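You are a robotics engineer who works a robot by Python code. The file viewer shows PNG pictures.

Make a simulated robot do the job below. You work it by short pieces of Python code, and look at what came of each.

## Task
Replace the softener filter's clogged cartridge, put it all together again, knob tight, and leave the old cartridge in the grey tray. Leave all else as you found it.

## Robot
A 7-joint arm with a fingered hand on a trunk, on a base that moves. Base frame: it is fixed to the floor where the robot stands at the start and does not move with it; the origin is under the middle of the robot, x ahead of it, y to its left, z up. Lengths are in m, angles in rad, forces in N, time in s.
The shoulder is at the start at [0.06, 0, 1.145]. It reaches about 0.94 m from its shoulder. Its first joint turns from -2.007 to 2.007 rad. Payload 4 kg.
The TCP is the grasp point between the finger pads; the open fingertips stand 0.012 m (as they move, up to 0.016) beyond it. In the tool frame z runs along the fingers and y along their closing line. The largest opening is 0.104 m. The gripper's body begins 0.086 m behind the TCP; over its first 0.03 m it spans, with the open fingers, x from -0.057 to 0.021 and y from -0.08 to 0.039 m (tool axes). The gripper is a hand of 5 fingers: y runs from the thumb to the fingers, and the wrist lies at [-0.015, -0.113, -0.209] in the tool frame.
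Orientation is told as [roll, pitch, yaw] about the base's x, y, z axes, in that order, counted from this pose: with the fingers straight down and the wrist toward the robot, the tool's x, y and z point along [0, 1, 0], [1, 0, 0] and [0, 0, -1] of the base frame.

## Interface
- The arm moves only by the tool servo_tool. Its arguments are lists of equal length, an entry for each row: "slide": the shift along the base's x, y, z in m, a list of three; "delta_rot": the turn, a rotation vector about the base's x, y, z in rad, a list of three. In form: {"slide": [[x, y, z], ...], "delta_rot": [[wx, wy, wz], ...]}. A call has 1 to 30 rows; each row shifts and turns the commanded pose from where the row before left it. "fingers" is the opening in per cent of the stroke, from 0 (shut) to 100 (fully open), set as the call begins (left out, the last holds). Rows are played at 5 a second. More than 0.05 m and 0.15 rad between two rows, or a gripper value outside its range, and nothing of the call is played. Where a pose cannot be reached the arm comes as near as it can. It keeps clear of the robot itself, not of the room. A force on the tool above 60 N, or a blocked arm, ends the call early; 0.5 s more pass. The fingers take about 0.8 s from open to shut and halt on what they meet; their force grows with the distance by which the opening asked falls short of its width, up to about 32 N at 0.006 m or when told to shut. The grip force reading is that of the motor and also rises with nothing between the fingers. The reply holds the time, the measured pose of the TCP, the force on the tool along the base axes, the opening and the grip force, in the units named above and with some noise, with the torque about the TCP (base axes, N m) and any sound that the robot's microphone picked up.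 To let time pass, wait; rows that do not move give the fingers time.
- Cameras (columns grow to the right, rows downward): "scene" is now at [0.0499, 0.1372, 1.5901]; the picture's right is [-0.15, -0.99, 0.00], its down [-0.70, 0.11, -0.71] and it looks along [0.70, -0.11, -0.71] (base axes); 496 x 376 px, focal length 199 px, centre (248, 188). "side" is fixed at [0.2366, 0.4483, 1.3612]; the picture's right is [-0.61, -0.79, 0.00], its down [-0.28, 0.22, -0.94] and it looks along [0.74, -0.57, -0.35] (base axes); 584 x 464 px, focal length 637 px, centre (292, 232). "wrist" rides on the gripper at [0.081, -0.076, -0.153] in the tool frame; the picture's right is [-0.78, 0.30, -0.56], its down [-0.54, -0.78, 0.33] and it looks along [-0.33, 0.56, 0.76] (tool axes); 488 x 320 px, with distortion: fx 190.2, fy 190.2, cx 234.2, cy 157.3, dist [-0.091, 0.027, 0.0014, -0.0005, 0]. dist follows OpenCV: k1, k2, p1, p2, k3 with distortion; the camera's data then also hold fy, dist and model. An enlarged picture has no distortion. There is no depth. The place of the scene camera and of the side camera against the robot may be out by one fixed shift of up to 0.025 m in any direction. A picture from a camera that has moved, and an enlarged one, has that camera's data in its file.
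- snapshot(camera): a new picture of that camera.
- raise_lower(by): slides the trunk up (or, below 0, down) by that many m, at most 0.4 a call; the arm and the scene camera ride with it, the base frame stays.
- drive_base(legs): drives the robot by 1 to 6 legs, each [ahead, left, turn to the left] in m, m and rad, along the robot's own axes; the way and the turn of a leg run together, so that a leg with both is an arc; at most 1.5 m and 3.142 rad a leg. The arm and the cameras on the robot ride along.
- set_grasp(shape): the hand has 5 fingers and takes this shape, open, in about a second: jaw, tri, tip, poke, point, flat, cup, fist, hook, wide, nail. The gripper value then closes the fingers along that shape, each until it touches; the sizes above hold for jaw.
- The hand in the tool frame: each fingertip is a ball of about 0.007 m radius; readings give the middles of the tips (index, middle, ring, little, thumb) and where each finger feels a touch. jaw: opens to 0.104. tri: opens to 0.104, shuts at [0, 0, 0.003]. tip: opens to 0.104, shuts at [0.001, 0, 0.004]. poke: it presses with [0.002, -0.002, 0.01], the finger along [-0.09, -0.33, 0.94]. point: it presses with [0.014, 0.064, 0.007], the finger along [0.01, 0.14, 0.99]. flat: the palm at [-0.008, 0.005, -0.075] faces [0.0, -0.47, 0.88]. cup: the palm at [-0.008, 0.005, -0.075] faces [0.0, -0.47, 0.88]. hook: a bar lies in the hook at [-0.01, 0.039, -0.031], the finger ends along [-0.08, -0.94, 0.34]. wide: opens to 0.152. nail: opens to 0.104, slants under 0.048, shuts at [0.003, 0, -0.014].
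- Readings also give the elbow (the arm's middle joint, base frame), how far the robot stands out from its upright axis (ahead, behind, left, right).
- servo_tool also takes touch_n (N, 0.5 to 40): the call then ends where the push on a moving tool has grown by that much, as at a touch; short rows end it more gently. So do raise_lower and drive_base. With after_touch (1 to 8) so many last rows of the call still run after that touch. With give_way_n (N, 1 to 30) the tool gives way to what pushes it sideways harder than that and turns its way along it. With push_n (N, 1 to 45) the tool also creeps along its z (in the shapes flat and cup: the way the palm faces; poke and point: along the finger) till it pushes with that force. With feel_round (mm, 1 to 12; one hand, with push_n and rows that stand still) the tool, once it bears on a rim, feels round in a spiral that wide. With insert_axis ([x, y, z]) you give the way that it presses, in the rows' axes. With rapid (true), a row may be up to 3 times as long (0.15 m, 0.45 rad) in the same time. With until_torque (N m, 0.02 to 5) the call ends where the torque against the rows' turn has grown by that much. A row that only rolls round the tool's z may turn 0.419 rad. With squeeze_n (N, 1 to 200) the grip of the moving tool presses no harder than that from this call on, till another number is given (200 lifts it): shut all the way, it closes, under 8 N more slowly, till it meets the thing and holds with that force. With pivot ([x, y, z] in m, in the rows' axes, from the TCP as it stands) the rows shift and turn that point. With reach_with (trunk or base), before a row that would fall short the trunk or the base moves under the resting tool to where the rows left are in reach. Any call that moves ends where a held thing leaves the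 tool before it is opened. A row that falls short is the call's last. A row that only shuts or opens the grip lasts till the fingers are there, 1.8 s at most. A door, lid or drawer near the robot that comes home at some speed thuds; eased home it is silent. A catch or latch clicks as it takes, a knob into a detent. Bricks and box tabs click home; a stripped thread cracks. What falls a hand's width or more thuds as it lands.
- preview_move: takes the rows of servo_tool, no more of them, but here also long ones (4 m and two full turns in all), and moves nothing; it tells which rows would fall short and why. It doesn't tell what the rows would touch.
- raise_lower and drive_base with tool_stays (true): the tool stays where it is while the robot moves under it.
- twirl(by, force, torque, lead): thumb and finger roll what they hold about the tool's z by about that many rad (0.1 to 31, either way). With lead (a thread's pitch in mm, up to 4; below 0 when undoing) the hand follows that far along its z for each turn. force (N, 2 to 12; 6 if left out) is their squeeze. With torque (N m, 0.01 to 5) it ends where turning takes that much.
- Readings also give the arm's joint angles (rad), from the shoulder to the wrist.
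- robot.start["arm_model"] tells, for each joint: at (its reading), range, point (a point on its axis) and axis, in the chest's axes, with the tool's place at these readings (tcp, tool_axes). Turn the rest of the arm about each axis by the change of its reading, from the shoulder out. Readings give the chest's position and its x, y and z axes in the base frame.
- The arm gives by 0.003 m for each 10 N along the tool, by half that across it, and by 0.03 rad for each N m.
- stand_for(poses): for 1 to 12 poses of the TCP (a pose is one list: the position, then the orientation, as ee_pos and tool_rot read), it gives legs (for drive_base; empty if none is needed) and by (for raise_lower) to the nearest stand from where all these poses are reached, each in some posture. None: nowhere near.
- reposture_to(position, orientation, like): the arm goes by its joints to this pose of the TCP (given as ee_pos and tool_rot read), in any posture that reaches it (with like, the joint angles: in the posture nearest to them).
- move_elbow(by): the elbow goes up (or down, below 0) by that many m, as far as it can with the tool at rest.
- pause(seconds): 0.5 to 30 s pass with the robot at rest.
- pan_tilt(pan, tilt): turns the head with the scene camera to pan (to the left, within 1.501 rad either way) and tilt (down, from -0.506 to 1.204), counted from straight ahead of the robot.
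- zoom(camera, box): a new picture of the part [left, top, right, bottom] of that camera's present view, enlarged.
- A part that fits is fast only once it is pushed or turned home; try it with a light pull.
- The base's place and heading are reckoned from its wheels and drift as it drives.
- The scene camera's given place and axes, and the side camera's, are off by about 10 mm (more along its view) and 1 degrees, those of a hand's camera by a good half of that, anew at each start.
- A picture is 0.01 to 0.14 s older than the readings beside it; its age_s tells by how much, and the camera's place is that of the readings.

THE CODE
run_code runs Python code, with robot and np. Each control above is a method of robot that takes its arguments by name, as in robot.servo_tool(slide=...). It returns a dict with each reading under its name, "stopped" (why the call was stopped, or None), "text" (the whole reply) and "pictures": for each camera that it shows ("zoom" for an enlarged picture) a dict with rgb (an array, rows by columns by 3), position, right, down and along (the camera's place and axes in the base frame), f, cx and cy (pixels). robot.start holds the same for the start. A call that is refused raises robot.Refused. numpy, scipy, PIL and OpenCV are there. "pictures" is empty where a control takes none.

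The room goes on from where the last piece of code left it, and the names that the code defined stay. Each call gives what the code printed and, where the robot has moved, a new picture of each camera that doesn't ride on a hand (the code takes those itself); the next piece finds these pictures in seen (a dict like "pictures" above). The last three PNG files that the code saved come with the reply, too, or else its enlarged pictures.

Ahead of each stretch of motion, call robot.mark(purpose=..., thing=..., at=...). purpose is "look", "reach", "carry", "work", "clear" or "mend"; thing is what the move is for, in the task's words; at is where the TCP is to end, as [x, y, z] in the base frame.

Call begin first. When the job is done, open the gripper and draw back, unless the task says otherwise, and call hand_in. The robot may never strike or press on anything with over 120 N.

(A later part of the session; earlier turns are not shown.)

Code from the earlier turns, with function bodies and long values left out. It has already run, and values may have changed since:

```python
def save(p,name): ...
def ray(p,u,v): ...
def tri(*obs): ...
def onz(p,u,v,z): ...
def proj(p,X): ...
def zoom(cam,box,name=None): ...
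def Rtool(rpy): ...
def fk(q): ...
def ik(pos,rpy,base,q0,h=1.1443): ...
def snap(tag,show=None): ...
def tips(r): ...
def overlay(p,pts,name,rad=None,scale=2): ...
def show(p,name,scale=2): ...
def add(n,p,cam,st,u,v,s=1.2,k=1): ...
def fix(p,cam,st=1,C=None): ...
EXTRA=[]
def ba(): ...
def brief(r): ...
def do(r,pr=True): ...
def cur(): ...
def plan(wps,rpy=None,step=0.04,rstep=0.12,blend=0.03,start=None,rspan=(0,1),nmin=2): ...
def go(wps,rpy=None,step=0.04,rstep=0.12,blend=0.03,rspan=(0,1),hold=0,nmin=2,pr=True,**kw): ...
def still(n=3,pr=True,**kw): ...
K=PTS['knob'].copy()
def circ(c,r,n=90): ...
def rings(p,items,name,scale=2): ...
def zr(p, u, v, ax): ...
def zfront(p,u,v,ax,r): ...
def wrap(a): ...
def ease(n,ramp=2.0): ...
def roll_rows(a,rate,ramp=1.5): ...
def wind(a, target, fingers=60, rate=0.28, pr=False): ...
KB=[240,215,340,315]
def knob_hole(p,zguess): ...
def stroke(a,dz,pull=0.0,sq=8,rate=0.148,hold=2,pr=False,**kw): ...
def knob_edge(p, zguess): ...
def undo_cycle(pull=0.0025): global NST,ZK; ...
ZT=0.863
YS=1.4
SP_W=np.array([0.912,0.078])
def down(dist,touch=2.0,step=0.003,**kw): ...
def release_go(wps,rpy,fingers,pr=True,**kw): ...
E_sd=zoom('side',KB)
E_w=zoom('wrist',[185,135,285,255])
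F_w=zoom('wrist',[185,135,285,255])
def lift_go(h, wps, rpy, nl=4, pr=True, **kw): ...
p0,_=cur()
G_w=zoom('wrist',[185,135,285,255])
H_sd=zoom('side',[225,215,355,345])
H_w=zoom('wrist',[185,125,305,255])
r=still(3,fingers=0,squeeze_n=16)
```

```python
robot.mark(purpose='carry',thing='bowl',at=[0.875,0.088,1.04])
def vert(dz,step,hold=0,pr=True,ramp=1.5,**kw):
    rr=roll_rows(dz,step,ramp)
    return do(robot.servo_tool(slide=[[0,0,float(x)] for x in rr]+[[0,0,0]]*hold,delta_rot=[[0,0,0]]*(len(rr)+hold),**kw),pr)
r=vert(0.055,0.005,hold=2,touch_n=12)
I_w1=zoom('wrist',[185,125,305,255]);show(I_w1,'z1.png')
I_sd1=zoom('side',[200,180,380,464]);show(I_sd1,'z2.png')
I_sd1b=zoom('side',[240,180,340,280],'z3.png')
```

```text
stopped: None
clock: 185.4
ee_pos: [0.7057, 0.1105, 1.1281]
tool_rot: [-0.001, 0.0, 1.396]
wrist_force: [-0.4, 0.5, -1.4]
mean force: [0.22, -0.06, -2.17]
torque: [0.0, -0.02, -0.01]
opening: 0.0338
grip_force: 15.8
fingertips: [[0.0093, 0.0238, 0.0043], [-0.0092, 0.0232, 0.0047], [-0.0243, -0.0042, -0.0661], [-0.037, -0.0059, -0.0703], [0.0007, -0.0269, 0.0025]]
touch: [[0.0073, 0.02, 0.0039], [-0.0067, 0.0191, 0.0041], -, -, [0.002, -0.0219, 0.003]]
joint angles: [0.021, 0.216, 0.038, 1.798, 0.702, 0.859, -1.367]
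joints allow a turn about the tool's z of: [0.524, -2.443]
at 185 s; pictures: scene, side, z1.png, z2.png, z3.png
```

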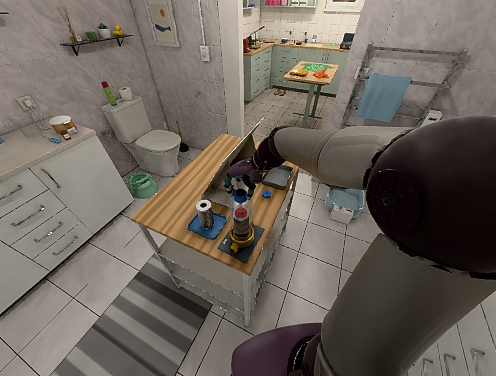

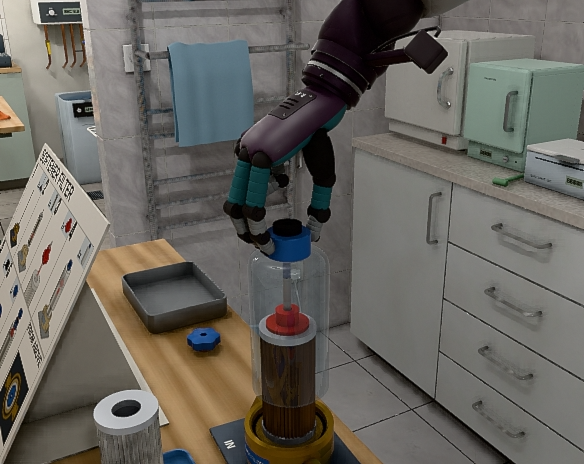

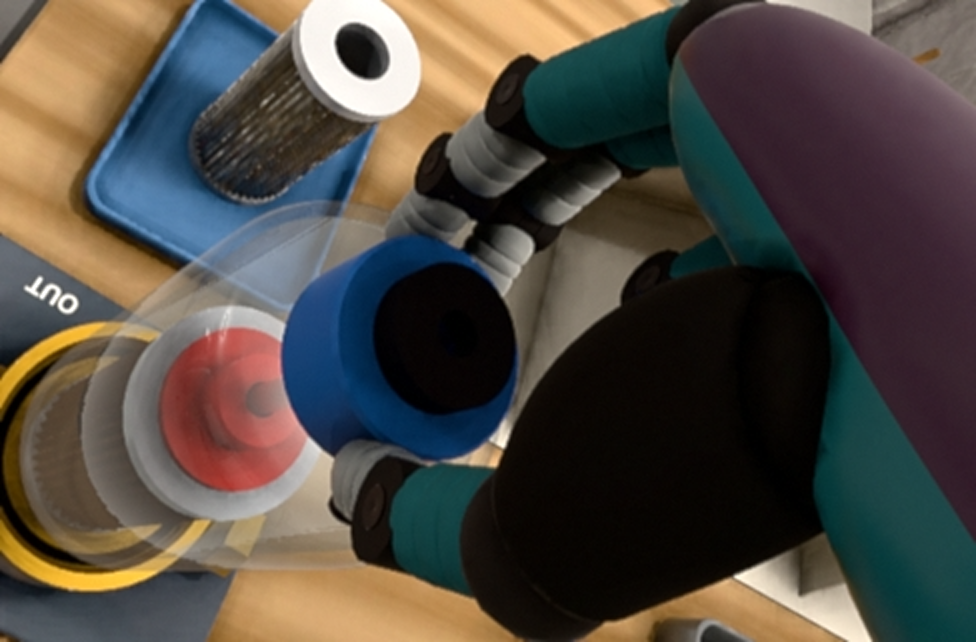

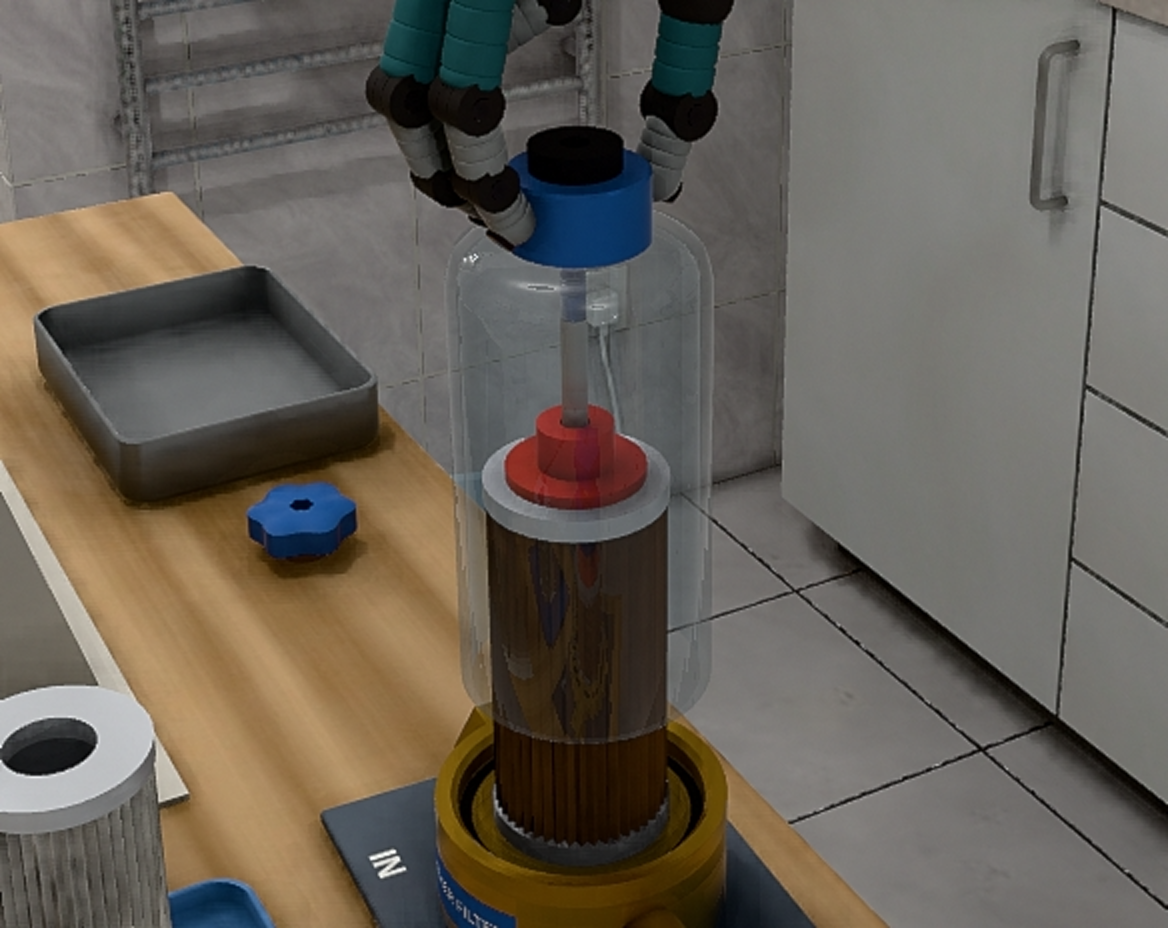

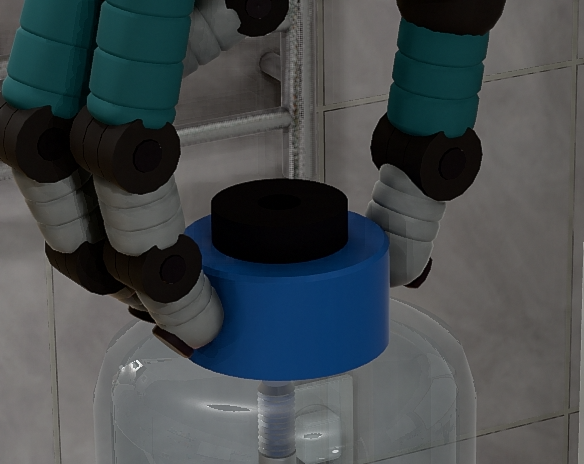

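```python
RB1=r
q=fix(I_sd1,'sd')
zb=zfront(q,585/2,744/2,K,0.040);print('bowl rim',zb,'below TCP',r['ee_pos'][2]-zb)
print('cap top',zfront(q,576/2,436/2,K,0.012),'ring top',zfront(q,585/2,884/2,K,0.05))
BL=r['ee_pos'][2]-zb
SP_B=np.array([0.868,0.088])
zc=1.1025+BL+0.02
p0,_=cur()
s,d=plan([[p0[0],p0[1],zc+0.025],[*SP_B,zc+0.015],[*SP_B,ZT+BL+0.014]],[0,0,YS],step=0.03,blend=[0.025,0.06])
print(len(s));print(robot.preview_move(slide=s,delta_rot=d)['text'])
print((p0+np.cumsum(s,0)).round(3))
```

```text
bowl rim 0.9635109127379966 below TCP 0.1645890872620035
cap top 1.053147034924226 ring top 0.9196420807218477
22
every row is in reach
fingertips at the last pose, as now bent (base frame): [[0.863, 0.113, 1.037], [0.88, 0.109, 1.037], [0.892, 0.08, 1.107], [0.903, 0.076, 1.111], [0.862, 0.062, 1.038]]
[[0.706 0.11  1.135]
 [0.706 0.11  1.157]
 [0.706 0.11  1.186]
 [0.706 0.11  1.215]
 [0.706 0.11  1.244]
 [0.706 0.11  1.272]
 [0.709 0.11  1.301]
 [0.734 0.107 1.31 ]
 [0.762 0.103 1.309]
 [0.791 0.099 1.307]
 [0.819 0.095 1.305]
 [0.846 0.091 1.294]
 [0.863 0.089 1.272]
 [0.868 0.088 1.244]
 [0.868 0.088 1.215]
 [0.868 0.088 1.186]
 [0.868 0.088 1.157]
 [0.868 0.088 1.128]
 [0.868 0.088 1.099]
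 [0.868 0.088 1.07 ]
 [0.868 0.088 1.049]
 [0.868 0.088 1.042]]
at 185 s; pictures: scene, side
```

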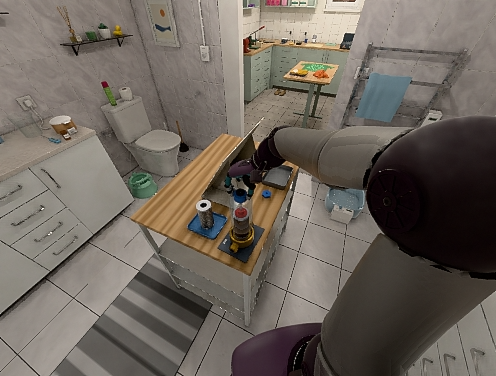

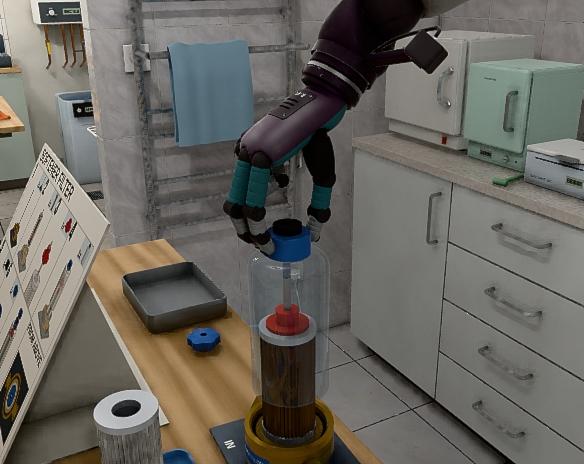

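```python
r=go([[p0[0],p0[1],zc+0.022],[*SP_B,zc+0.012],[*SP_B,ZT+BL+0.012]],[0,0,YS],step=0.0225,blend=[0.03,0.06])
J_w=zoom('wrist',[185,125,305,255]);show(J_w,'z1.png')
J_sd=zoom('side',[140,230,340,464]);show(J_sd,'z2.png')
```

```text
stopped: None
clock: 191.5
ee_pos: [0.8684, 0.0885, 1.0396]
tool_rot: [0.002, 0.0, 1.404]
wrist_force: [0.0, 0.1, -2.0]
torque: [-0.04, 0.02, 0.04]
opening: 0.0344
grip_force: 16.4
fingertips: [[0.0093, 0.0238, 0.0043], [-0.0085, 0.0227, 0.0031], [-0.0243, -0.0042, -0.0661], [-0.037, -0.0059, -0.0703], [-0.0009, -0.0272, 0.0026]]
touch: [[0.0078, 0.0193, 0.0048], [-0.0072, 0.0185, 0.0041], -, -, [0.0011, -0.0234, 0.0035]]
joint angles: [0.187, 0.707, 0.056, 1.344, 0.705, 0.925, -1.529]
joints allow a turn about the tool's z of: [3.316, -1.396]
at 192 s; pictures: scene, side, z1.png, z2.png
```

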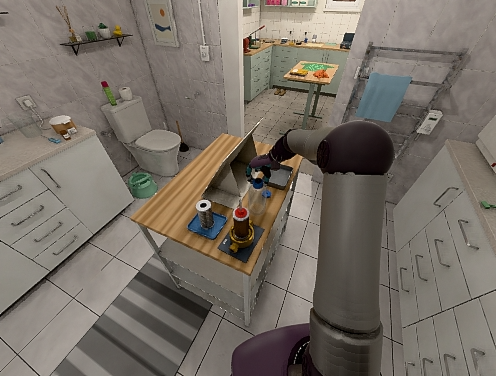

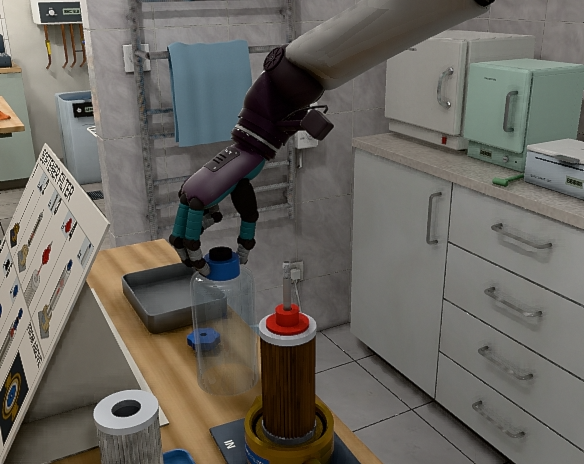

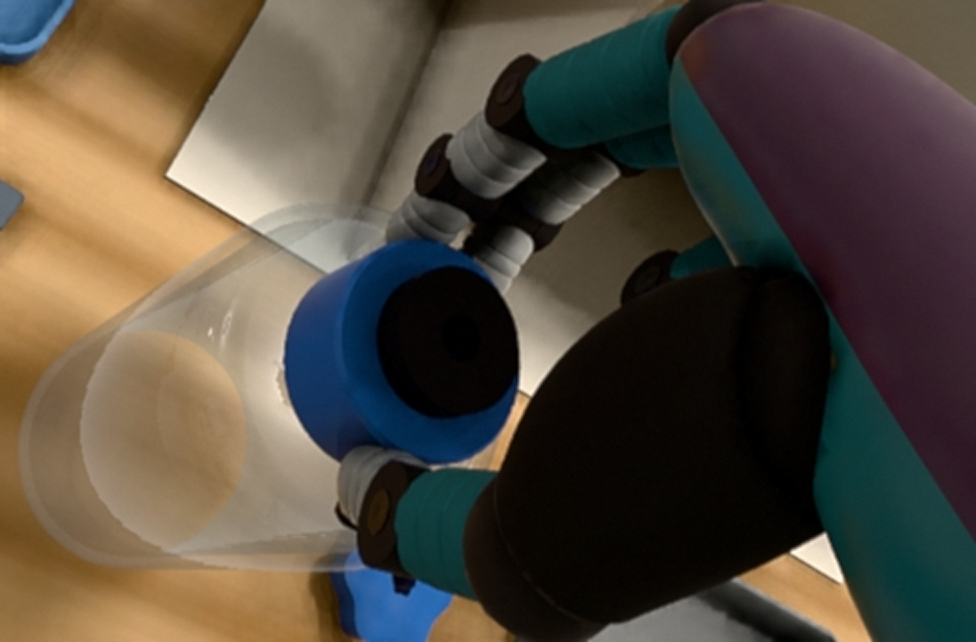

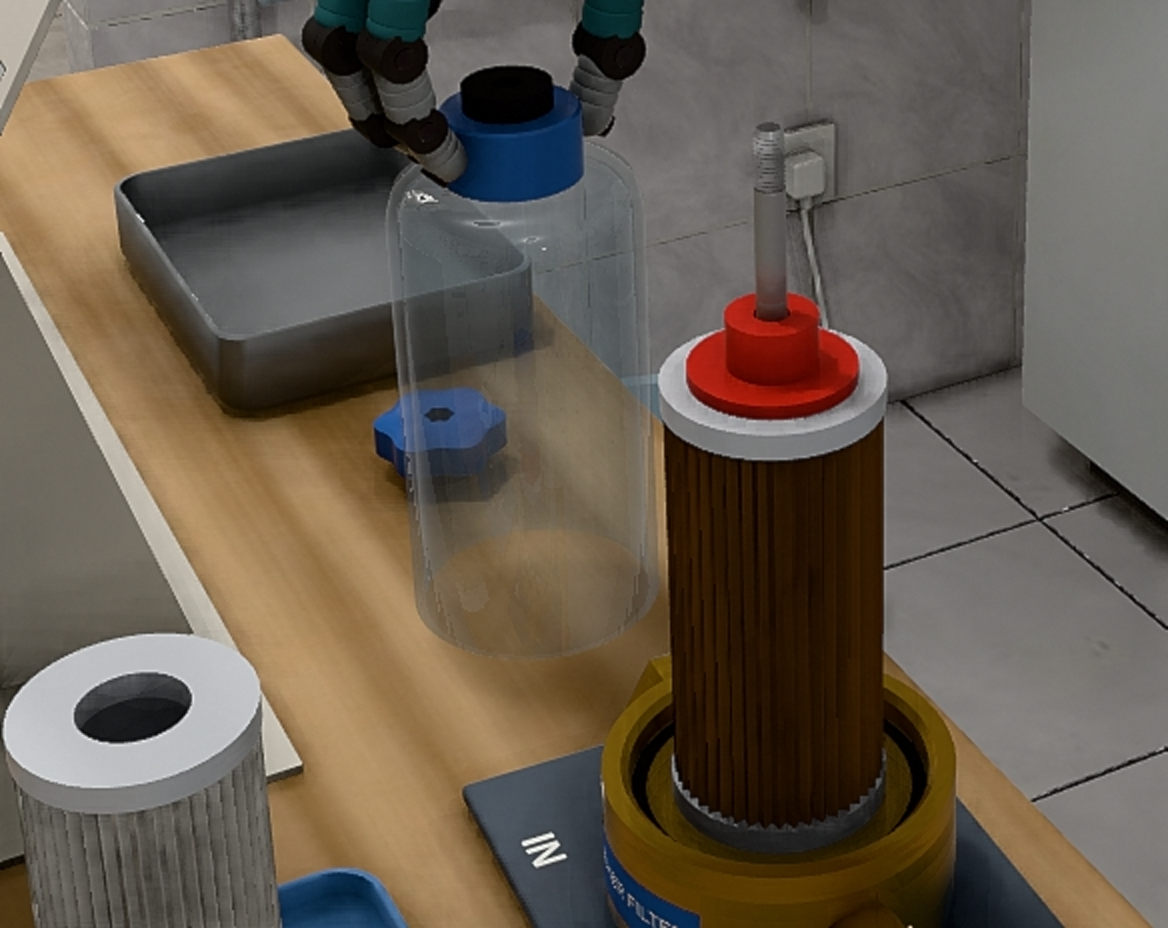

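```python
r=down(0.02,3.0,0.0025)
zoom('side',[165,235,285,410],'z1.png')
```

```text
stopped: stopped in row 8: the force on the tool changed by as much as was asked; the commanded pose now lies on the row's line, as far along as the tool got
clock: 193.5
ee_pos: [0.8675, 0.0882, 1.0258]
tool_rot: [0.0, 0.0, 1.406]
wrist_force: [-0.4, 0.4, 0.4]
torque: [0.01, 0.0, -0.01]
opening: 0.0344
grip_force: 16.2
fingertips: [[0.0093, 0.0238, 0.0043], [-0.0085, 0.0227, 0.0031], [-0.0243, -0.0042, -0.0661], [-0.037, -0.0059, -0.0703], [0.0002, -0.0267, 0.003]]
touch: [[0.0077, 0.0195, 0.0046], [-0.0069, 0.0193, 0.0032], -, -, [0.0005, -0.0233, 0.0032]]
joint angles: [0.176, 0.724, 0.038, 1.358, 0.733, 0.906, -1.564]
joints allow a turn about the tool's z of: [3.316, -1.396]
stopped in row 8: the force on the tool changed by as much as was asked; the commanded pose now lies on the row's line, as far along as the tool got
at 194 s; pictures: scene, side, z1.png
```

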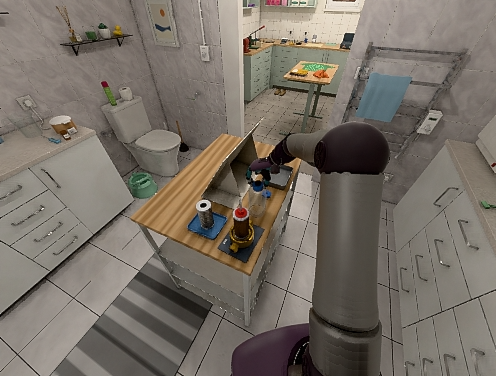

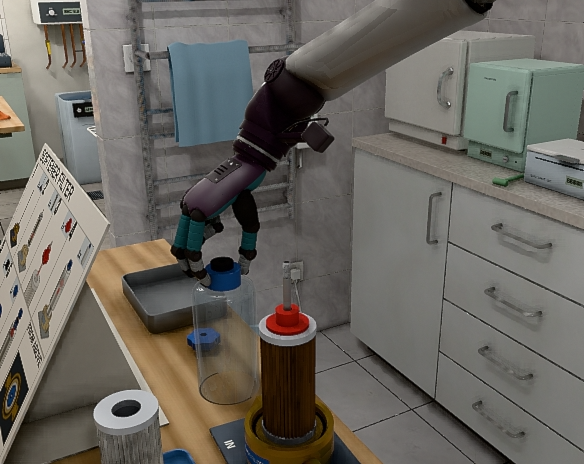

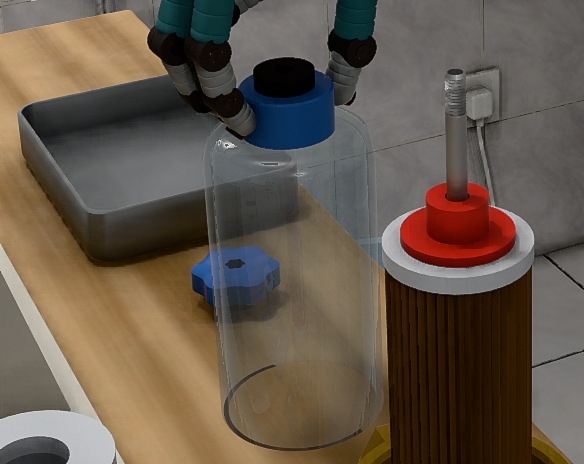

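```python
POSE_B=cur();J_w2=zoom('wrist',[185,125,305,255])
robot.mark(purpose='reach',thing='old cartridge',at=[K[0],K[1],1.026])
p0,_=cur()
r=release_go([[p0[0],p0[1],1.11],[K[0],K[1],1.135],[K[0],K[1],1.04]],[0,0,YS],72,step=0.035,blend=[0.045,0.04])
L_sd=zoom('side',[205,205,365,365]);overlay(fix(L_sd,'sd'),list(tips(r)[[0,1,4]]),'z1.png',0.007)
L_w=zoom('wrist',[170,110,340,260]);rings(fix(L_w,'w'),[([K[0],K[1],1.033],0.029),([K[0],K[1],1.1025],0.003),([K[0],K[1],1.053],0.012)],'z2.png')
```

```text
stopped: None
clock: 197.4
ee_pos: [0.7036, 0.1108, 1.0413]
tool_rot: [-0.001, 0.002, 1.395]
wrist_force: [0.8, 0.0, -0.5]
torque: [-0.02, 0.0, 0.0]
opening: 0.0766
grip_force: 0.1
fingertips: [[0.0083, 0.044, 0.0034], [-0.0089, 0.045, 0.004], [-0.025, -0.0075, -0.056], [-0.0367, -0.0093, -0.062], [0.0006, -0.0459, 0.0032]]
joint angles: [0.098, 0.353, 0.134, 1.909, 0.833, 0.66, -1.581]
joints allow a turn about the tool's z of: [0.698, -2.793]
at 197 s; pictures: scene, side, z1.png, z2.png
```

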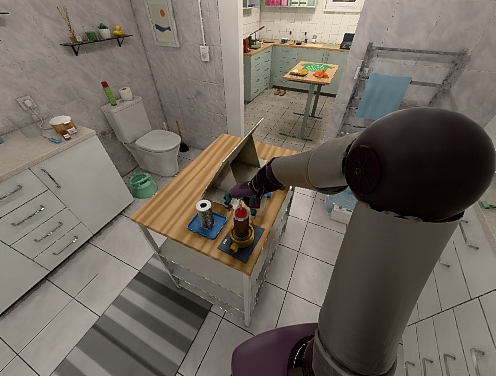

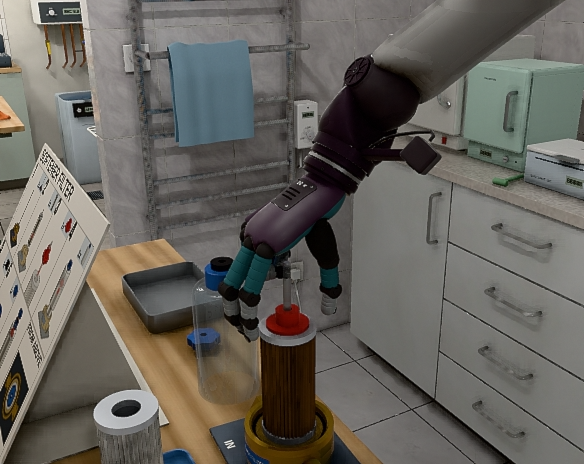

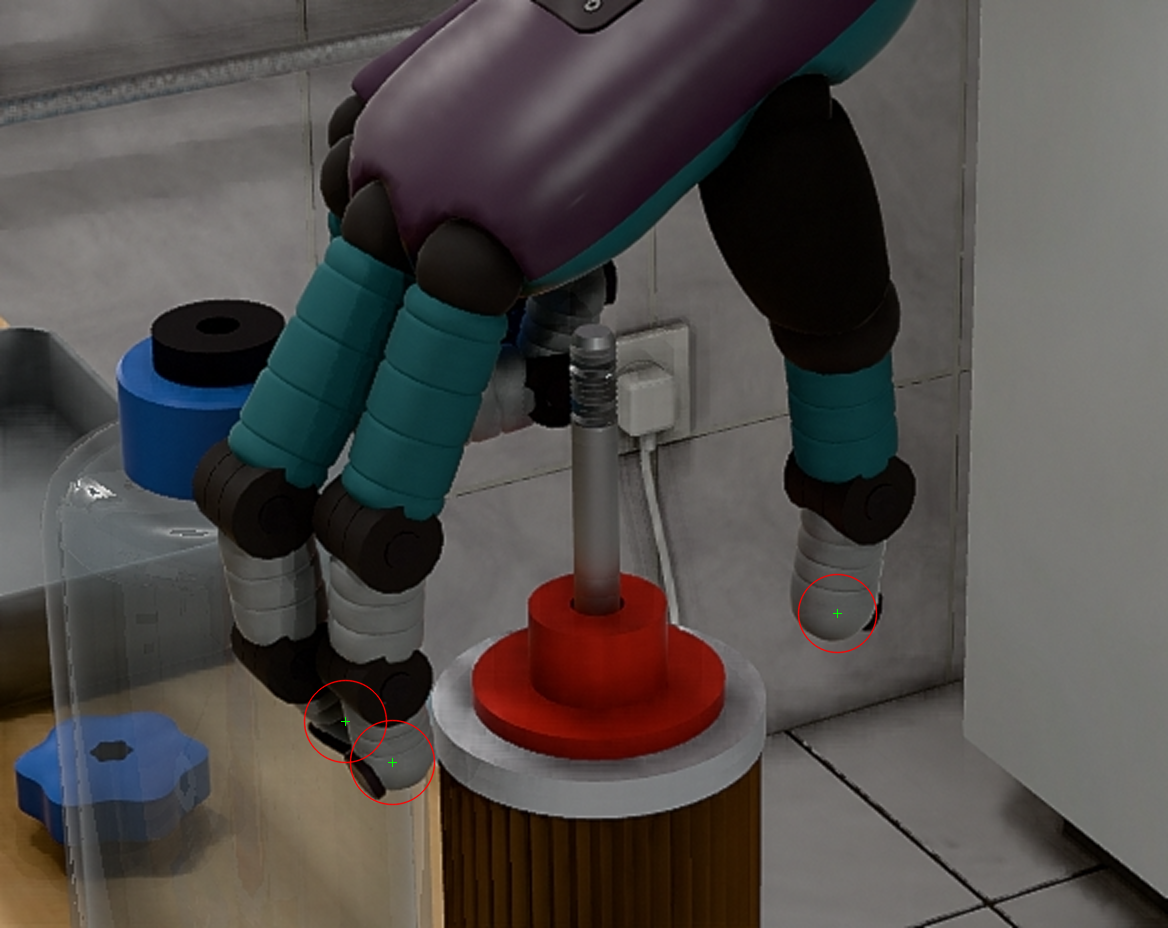

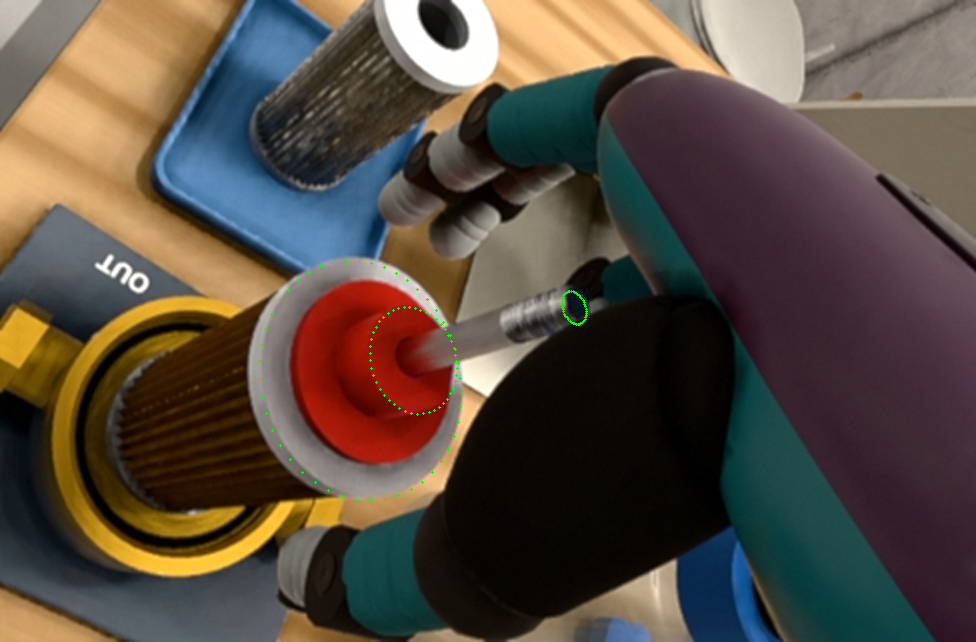

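```python
r=go([K[0],K[1],1.0255],[0,0,YS],step=0.005,touch_n=4,pr=False);print(r['stopped'],r['ee_pos'],r['wrist_force'])
r=still(3,fingers=0,squeeze_n=15)
POSE_O0=cur()
M_sd=zoom('side',[205,205,365,365]);show(M_sd,'z1.png')
M_w=zoom('wrist',[170,110,340,260]);show(M_w,'z2.png')
```

```text
None [0.7065, 0.1117, 1.0249] [-0.4, 0.1, 0.2]
stopped: None
clock: 201.2
ee_pos: [0.7062, 0.1115, 1.0243]
tool_rot: [0.001, 0.003, 1.405]
wrist_force: [-1.2, -0.4, -0.3]
mean force: [0.03, 0.12, -0.02]
torque: [-0.01, -0.01, 0.0]
opening: 0.0489
grip_force: 15.3
fingertips: [[0.0089, 0.0306, 0.0039], [-0.0087, 0.0314, 0.0038], [-0.0255, -0.0069, -0.0624], [-0.0362, -0.0087, -0.0676], [0.0004, -0.034, 0.0031]]
touch: [[0.0079, 0.0272, 0.0044], [-0.0076, 0.0262, 0.0042], -, -, [0.0007, -0.0299, 0.0033]]
joint angles: [0.086, 0.393, 0.12, 1.913, 0.874, 0.639, -1.642]
joints allow a turn about the tool's z of: [0.698, -2.793]
at 201 s; pictures: scene, side, z1.png, z2.png
```

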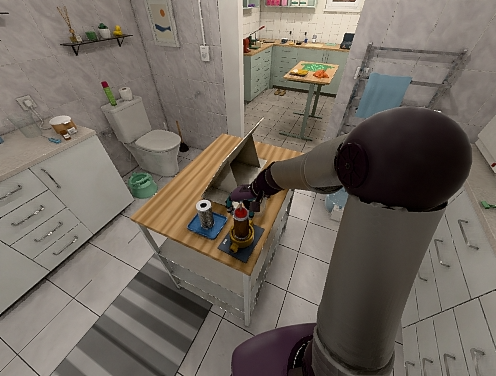

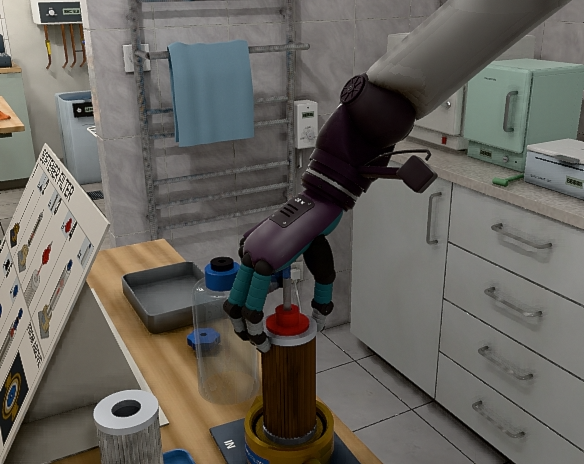

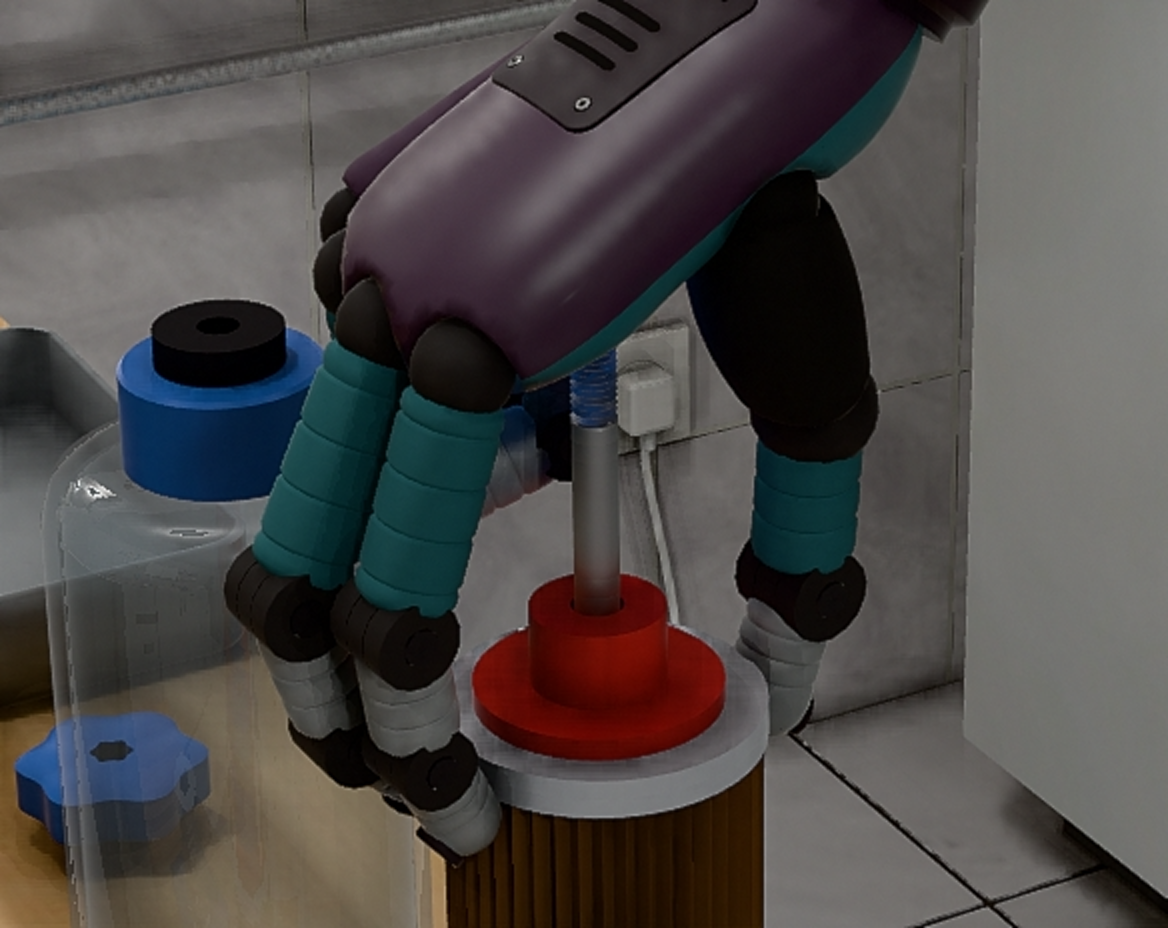

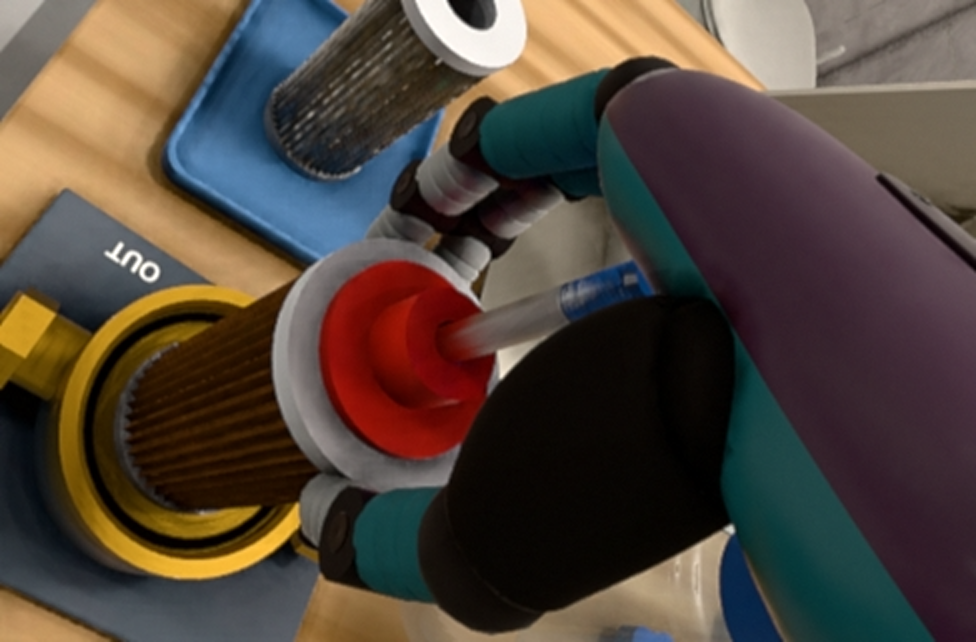

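```python
robot.mark(purpose='carry',thing='old cartridge',at=[1.088,0.04,0.985])
r=vert(0.09,0.005,hold=2,touch_n=12)
N_sd=zoom('side',[190,190,390,464]);show(N_sd,'z1.png')
N_w=zoom('wrist',[170,110,340,260]);show(N_w,'z2.png')
```

```text
stopped: None
clock: 205.8
ee_pos: [0.7047, 0.1127, 1.1145]
tool_rot: [0.001, 0.003, 1.405]
wrist_force: [0.4, 0.7, -0.6]
mean force: [-0.06, -0.17, -0.93]
torque: [0.03, 0.02, 0.03]
opening: 0.0488
grip_force: 14.8
fingertips: [[0.0089, 0.0304, 0.0036], [-0.0094, 0.03, 0.0043], [-0.0245, -0.0034, -0.0646], [-0.0377, -0.0056, -0.0708], [0.0008, -0.035, 0.0029]]
touch: [[0.0085, 0.026, 0.0039], [-0.0073, 0.025, 0.0039], -, -, [0.002, -0.0291, 0.0028]]
joint angles: [0.049, 0.239, 0.073, 1.81, 0.709, 0.833, -1.393]
joints allow a turn about the tool's z of: [0.524, -2.443]
at 206 s; pictures: scene, side, z1.png, z2.png
```

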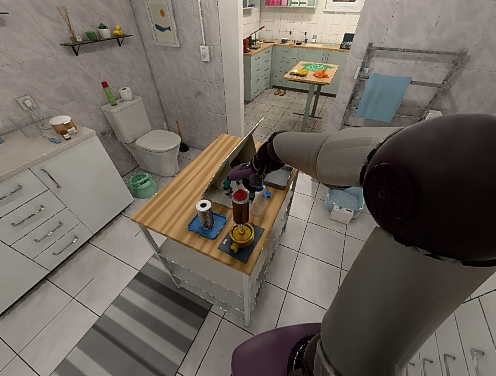

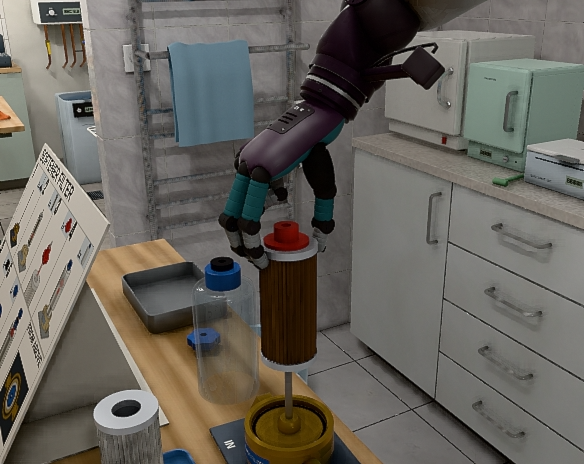

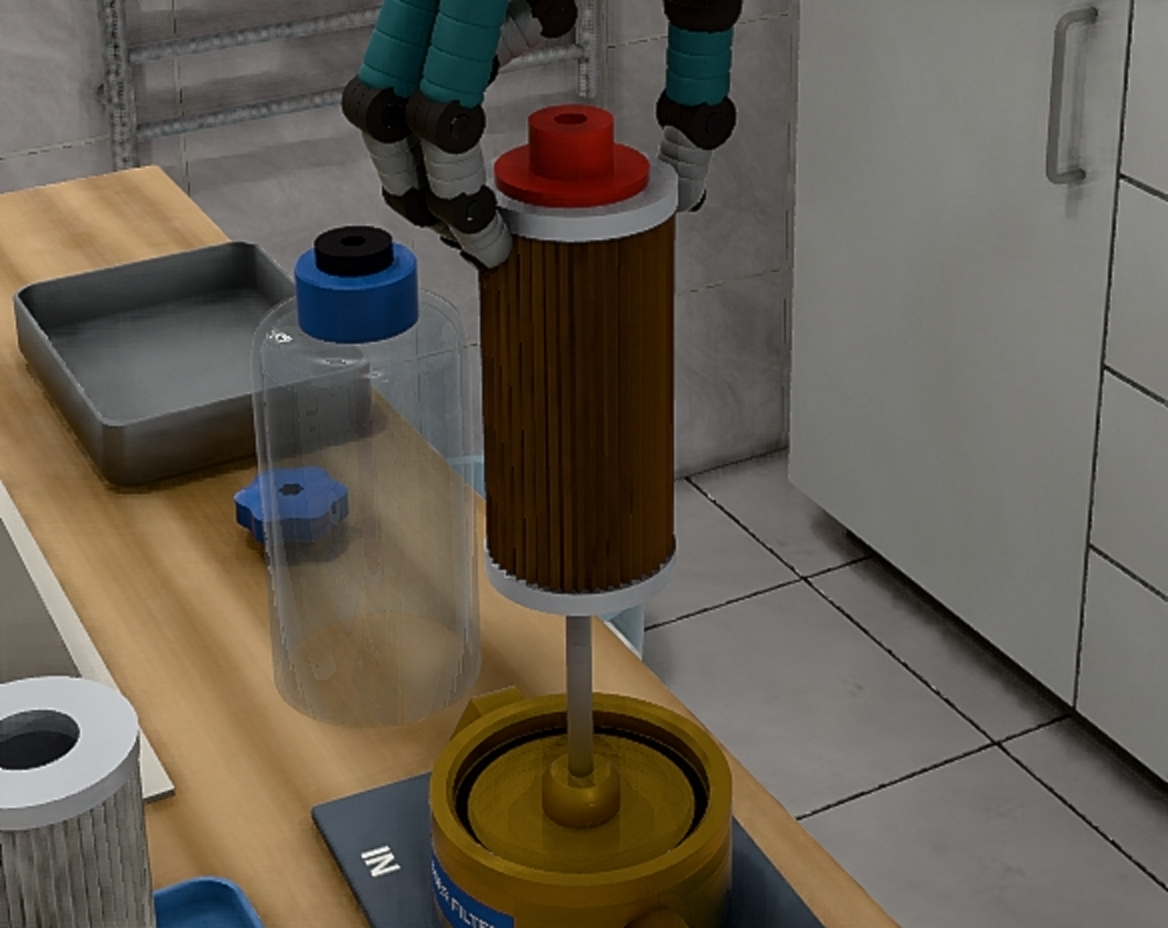

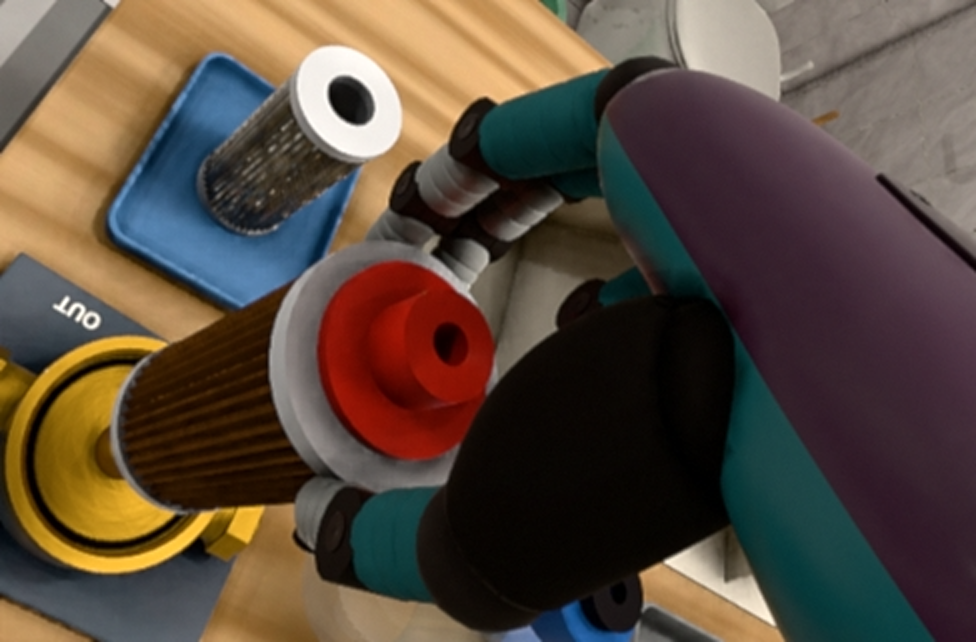

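```python
q=fix(N_sd,'sd');zb=zfront(q,581/2,614/2,K,0.029);CL=r['ee_pos'][2]-zb;print('bottom',zb,CL,'top',zfront(q,577/2,219/2,K,0.029))
print('spigot top',zfront(q,581/2,792/2,K,0.0115),'floor',zfront(q,581/2,827/2,K,0.012), zr(q,543/2,795/2,K),zr(q,620/2,795/2,K))
SP_O=np.array([1.088,0.04]);YT=0.45
p0,_=cur();zc=1.1025+CL+0.02
wp=[[p0[0],p0[1],zc+0.02],[0.98,0.055,zc-0.005],[*SP_O,1.12],[*SP_O,ZT+0.003+CL+0.012]]
s,d=plan(wp,[0,0,YT],step=0.033,blend=[0.03,0.06,0.05],rspan=(0.2,0.8))
print(len(s));pv=robot.preview_move(slide=s,delta_rot=d)['text'];print(pv)
print((p0+np.cumsum(s,0)).round(3))
if pv.startswith('every row is in reach'):
    r=do(robot.servo_tool(slide=s,delta_rot=d))
    zoom('side',[100,150,280,350],'z1.png');O_w=zoom('wrist',[150,100,340,270]);show(O_w,'z2.png')
```

```text
bottom 0.9982382915945832 0.11626170840541683 top 1.122853499526581
spigot top 0.9216291506233936 floor 0.9087124022770181 (np.float64(0.9119261650663987), np.float64(0.012508163009568952)) (np.float64(0.9112875842034753), np.float64(0.011861885062882344))
23
every row is in reach
fingertips at the last pose, as now bent (base frame): [[1.112, 0.06, 0.991], [1.12, 0.044, 0.99], [1.096, 0.014, 1.059], [1.1, 0.003, 1.065], [1.057, 0.024, 0.991]]
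[[0.705 0.113 1.123]
 [0.705 0.113 1.147]
 [0.705 0.113 1.18 ]
 [0.705 0.113 1.213]
 [0.708 0.112 1.245]
 [0.736 0.106 1.256]
 [0.768 0.099 1.253]
 [0.8   0.093 1.25 ]
 [0.832 0.086 1.247]
 [0.864 0.079 1.244]
 [0.895 0.073 1.241]
 [0.927 0.066 1.238]
 [0.959 0.06  1.231]
 [0.988 0.055 1.218]
 [1.014 0.05  1.198]
 [1.036 0.047 1.174]
 [1.059 0.044 1.151]
 [1.076 0.042 1.123]
 [1.086 0.04  1.092]
 [1.088 0.04  1.06 ]
 [1.088 0.04  1.027]
 [1.088 0.04  1.002]
 [1.088 0.04  0.994]]
stopped: None
clock: 211.0
ee_pos: [1.0905, 0.0382, 0.9958]
tool_rot: [0.004, -0.006, 0.45]
wrist_force: [-0.2, -0.1, -0.3]
torque: [-0.03, 0.02, 0.01]
opening: 0.0475
grip_force: 15.3
fingertips: [[0.0089, 0.0304, 0.0036], [-0.0094, 0.03, 0.0043], [-0.0245, -0.0034, -0.0646], [-0.0377, -0.0056, -0.0708], [0.0, -0.0345, 0.0031]]
touch: [[0.0079, 0.0267, 0.0039], [-0.0063, 0.0272, 0.004], -, -, [0.0007, -0.0301, 0.0034]]
joint angles: [0.126, 1.175, -0.237, 0.635, 0.506, 0.737, -0.456]
joints allow a turn about the tool's z of: [1.047, -0.349]
at 211 s; pictures: scene, side, z1.png, z2.png
```

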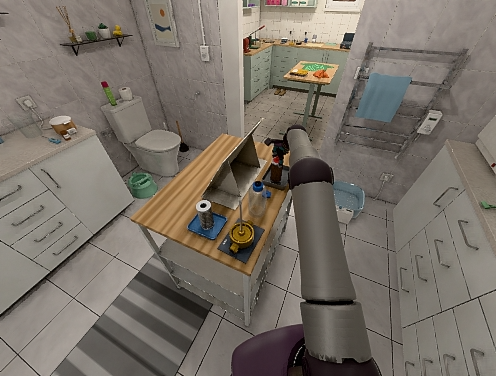

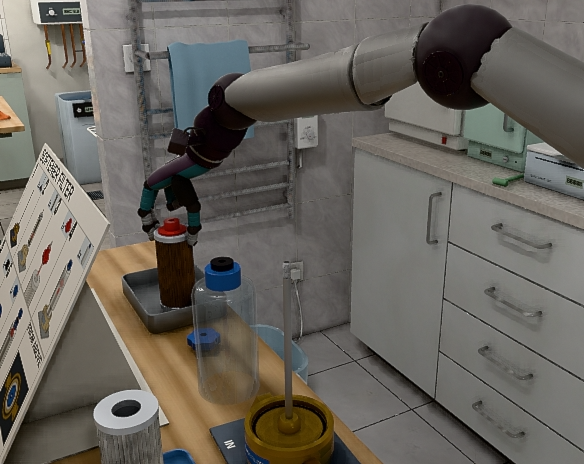

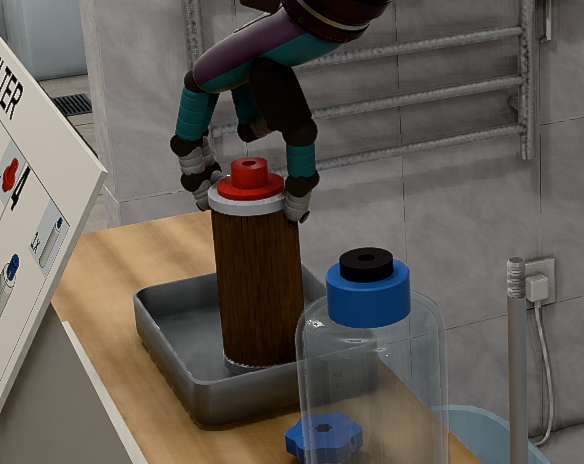

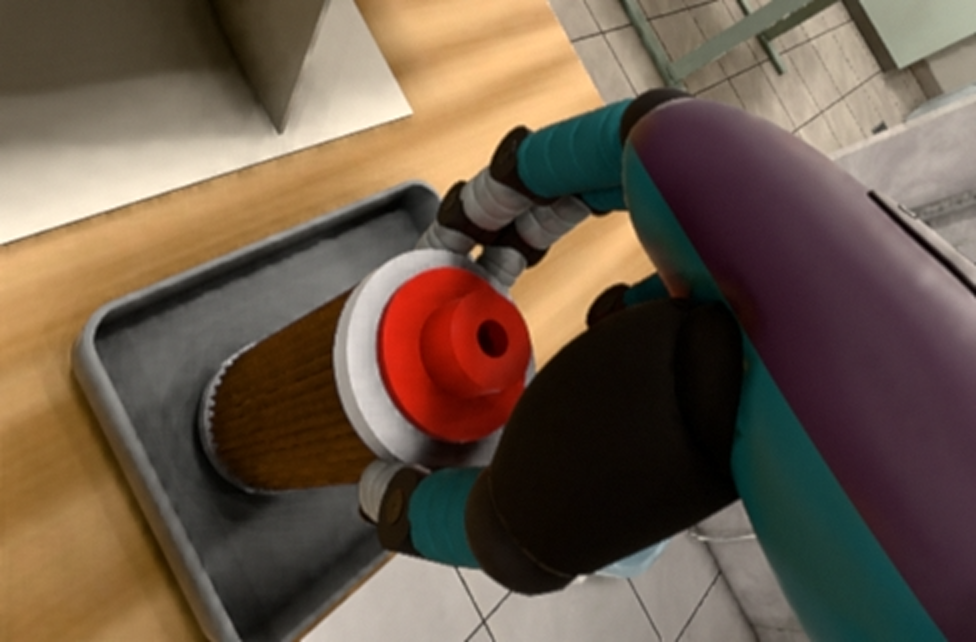

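```python
r=down(0.022,3.0,0.0025)
POSE_O=cur()
O_w2=zoom('wrist',[150,100,340,270]);show(O_w2,'z2.png');zoom('side',[110,190,250,345],'z1.png')
add('cart',N_w,'w',1,351,100,0.8,2);add('cart',I_w1,'w',1,362,51,0.8,2)
add('rod',E_w,'w',1,477,326,0.7,2);add('rod',H_w,'w',1,508,322,0.7,2);add('rod',F_w,'w',1,503,316,0.7,2);add('rod',E_sd,'sd',1,552,438,0.7,2)
EXTRA.append(lambda P:(P['rod'][:2]-P['knob'][:2])/0.0002)
ba()
```

```text
stopped: stopped in row 8: the force on the tool changed by as much as was asked; the commanded pose now lies on the row's line, as far along as the tool got
clock: 213.1
ee_pos: [1.0904, 0.0393, 0.9825]
tool_rot: [0.004, -0.006, 0.45]
wrist_force: [1.1, 0.1, 1.6]
torque: [0.01, -0.01, 0.0]
opening: 0.0475
grip_force: 15.4
fingertips: [[0.0089, 0.0304, 0.0036], [-0.0094, 0.03, 0.0043], [-0.0245, -0.0034, -0.0646], [-0.0377, -0.0056, -0.0708], [0.0, -0.0345, 0.0031]]
touch: [[0.0073, 0.0258, 0.0036], [-0.0075, 0.026, 0.0039], -, -, [0.0005, -0.0303, 0.0024]]
joint angles: [0.129, 1.187, -0.229, 0.648, 0.508, 0.714, -0.464]
joints allow a turn about the tool's z of: [1.047, -0.524]
stopped in row 8: the force on the tool changed by as much as was asked; the commanded pose now lies on the row's line, as far along as the tool got
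w [ 0.003  -0.0018  0.0013  0.0098  0.0036  0.004 ]
sd [-0.0115  0.0005  0.0179 -0.0134 -0.0083  0.0113]
sc [-0.0092 -0.0105  0.0132  0.0016 -0.0112 -0.0073]
odo [-0.0019  0.0028 -0.0071]
cFR [1.2508 0.1197 0.8651] [0.0052 0.0021 0.0026]
cNR [0.8448 0.1864 0.8651] [0.0023 0.0011 0.0025]
cart [0.7336 0.2755 0.9931] [0.0012 0.0009 0.0013]
ctF [1.2507 0.1603 1.1269] [0.0056 0.0023 0.0014]
ctN [0.8502 0.2252 1.1271] [0.0024 0.0011 0.0013]
knob [0.7049 0.1111 1.1113] [0.0004 0.0003 0.0004]
pFL [0.8006 0.156  0.8692] [0.0022 0.0012 0.0022]
pFR [0.7721 0.0318 0.8691] [0.0016 0.001  0.0021]
pNL [0.6357 0.1928 0.8688] [0.0013 0.0011 0.0022]
pNR [0.6085 0.0678 0.869 ] [0.001  0.0009 0.0021]
rod [0.705  0.1111 1.1024] [0.0004 0.0003 0.0004]
tFL [1.485  0.4957 0.8613] [0.0106 0.0045 0.0047]
tFR [ 1.391  -0.0858  0.8613] [0.01   0.0043 0.0046]
rms 0.9973634740905148 [('knob', 'w', 0, array([-0.2, -3.2])), ('cart', 'w', 0, array([ 3.1, -1.2])), ('cart', 'sc', 1, array([-0.2, -2. ])), ('pNL', 'sc', 1, array([-0.2, -2. ])), ('pNR', 'sc', 0, array([-0.2,  1.8])), ('pNR', 'w', 0, array([ 2.9, -1.6])), ('tip', 'w', 1, array([-2.4,  0.5])), ('tip', 'w', 1, array([-2.3,  0.7])), ('tip', 'w', 1, array([-2.3,  0.4])), ('tip', 'w', 1, array([-1.6, -3.7])), ('rod', 'w', 1, array([-5.3,  0.1]))]
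at 213 s; pictures: scene, side, z2.png, z1.png
```

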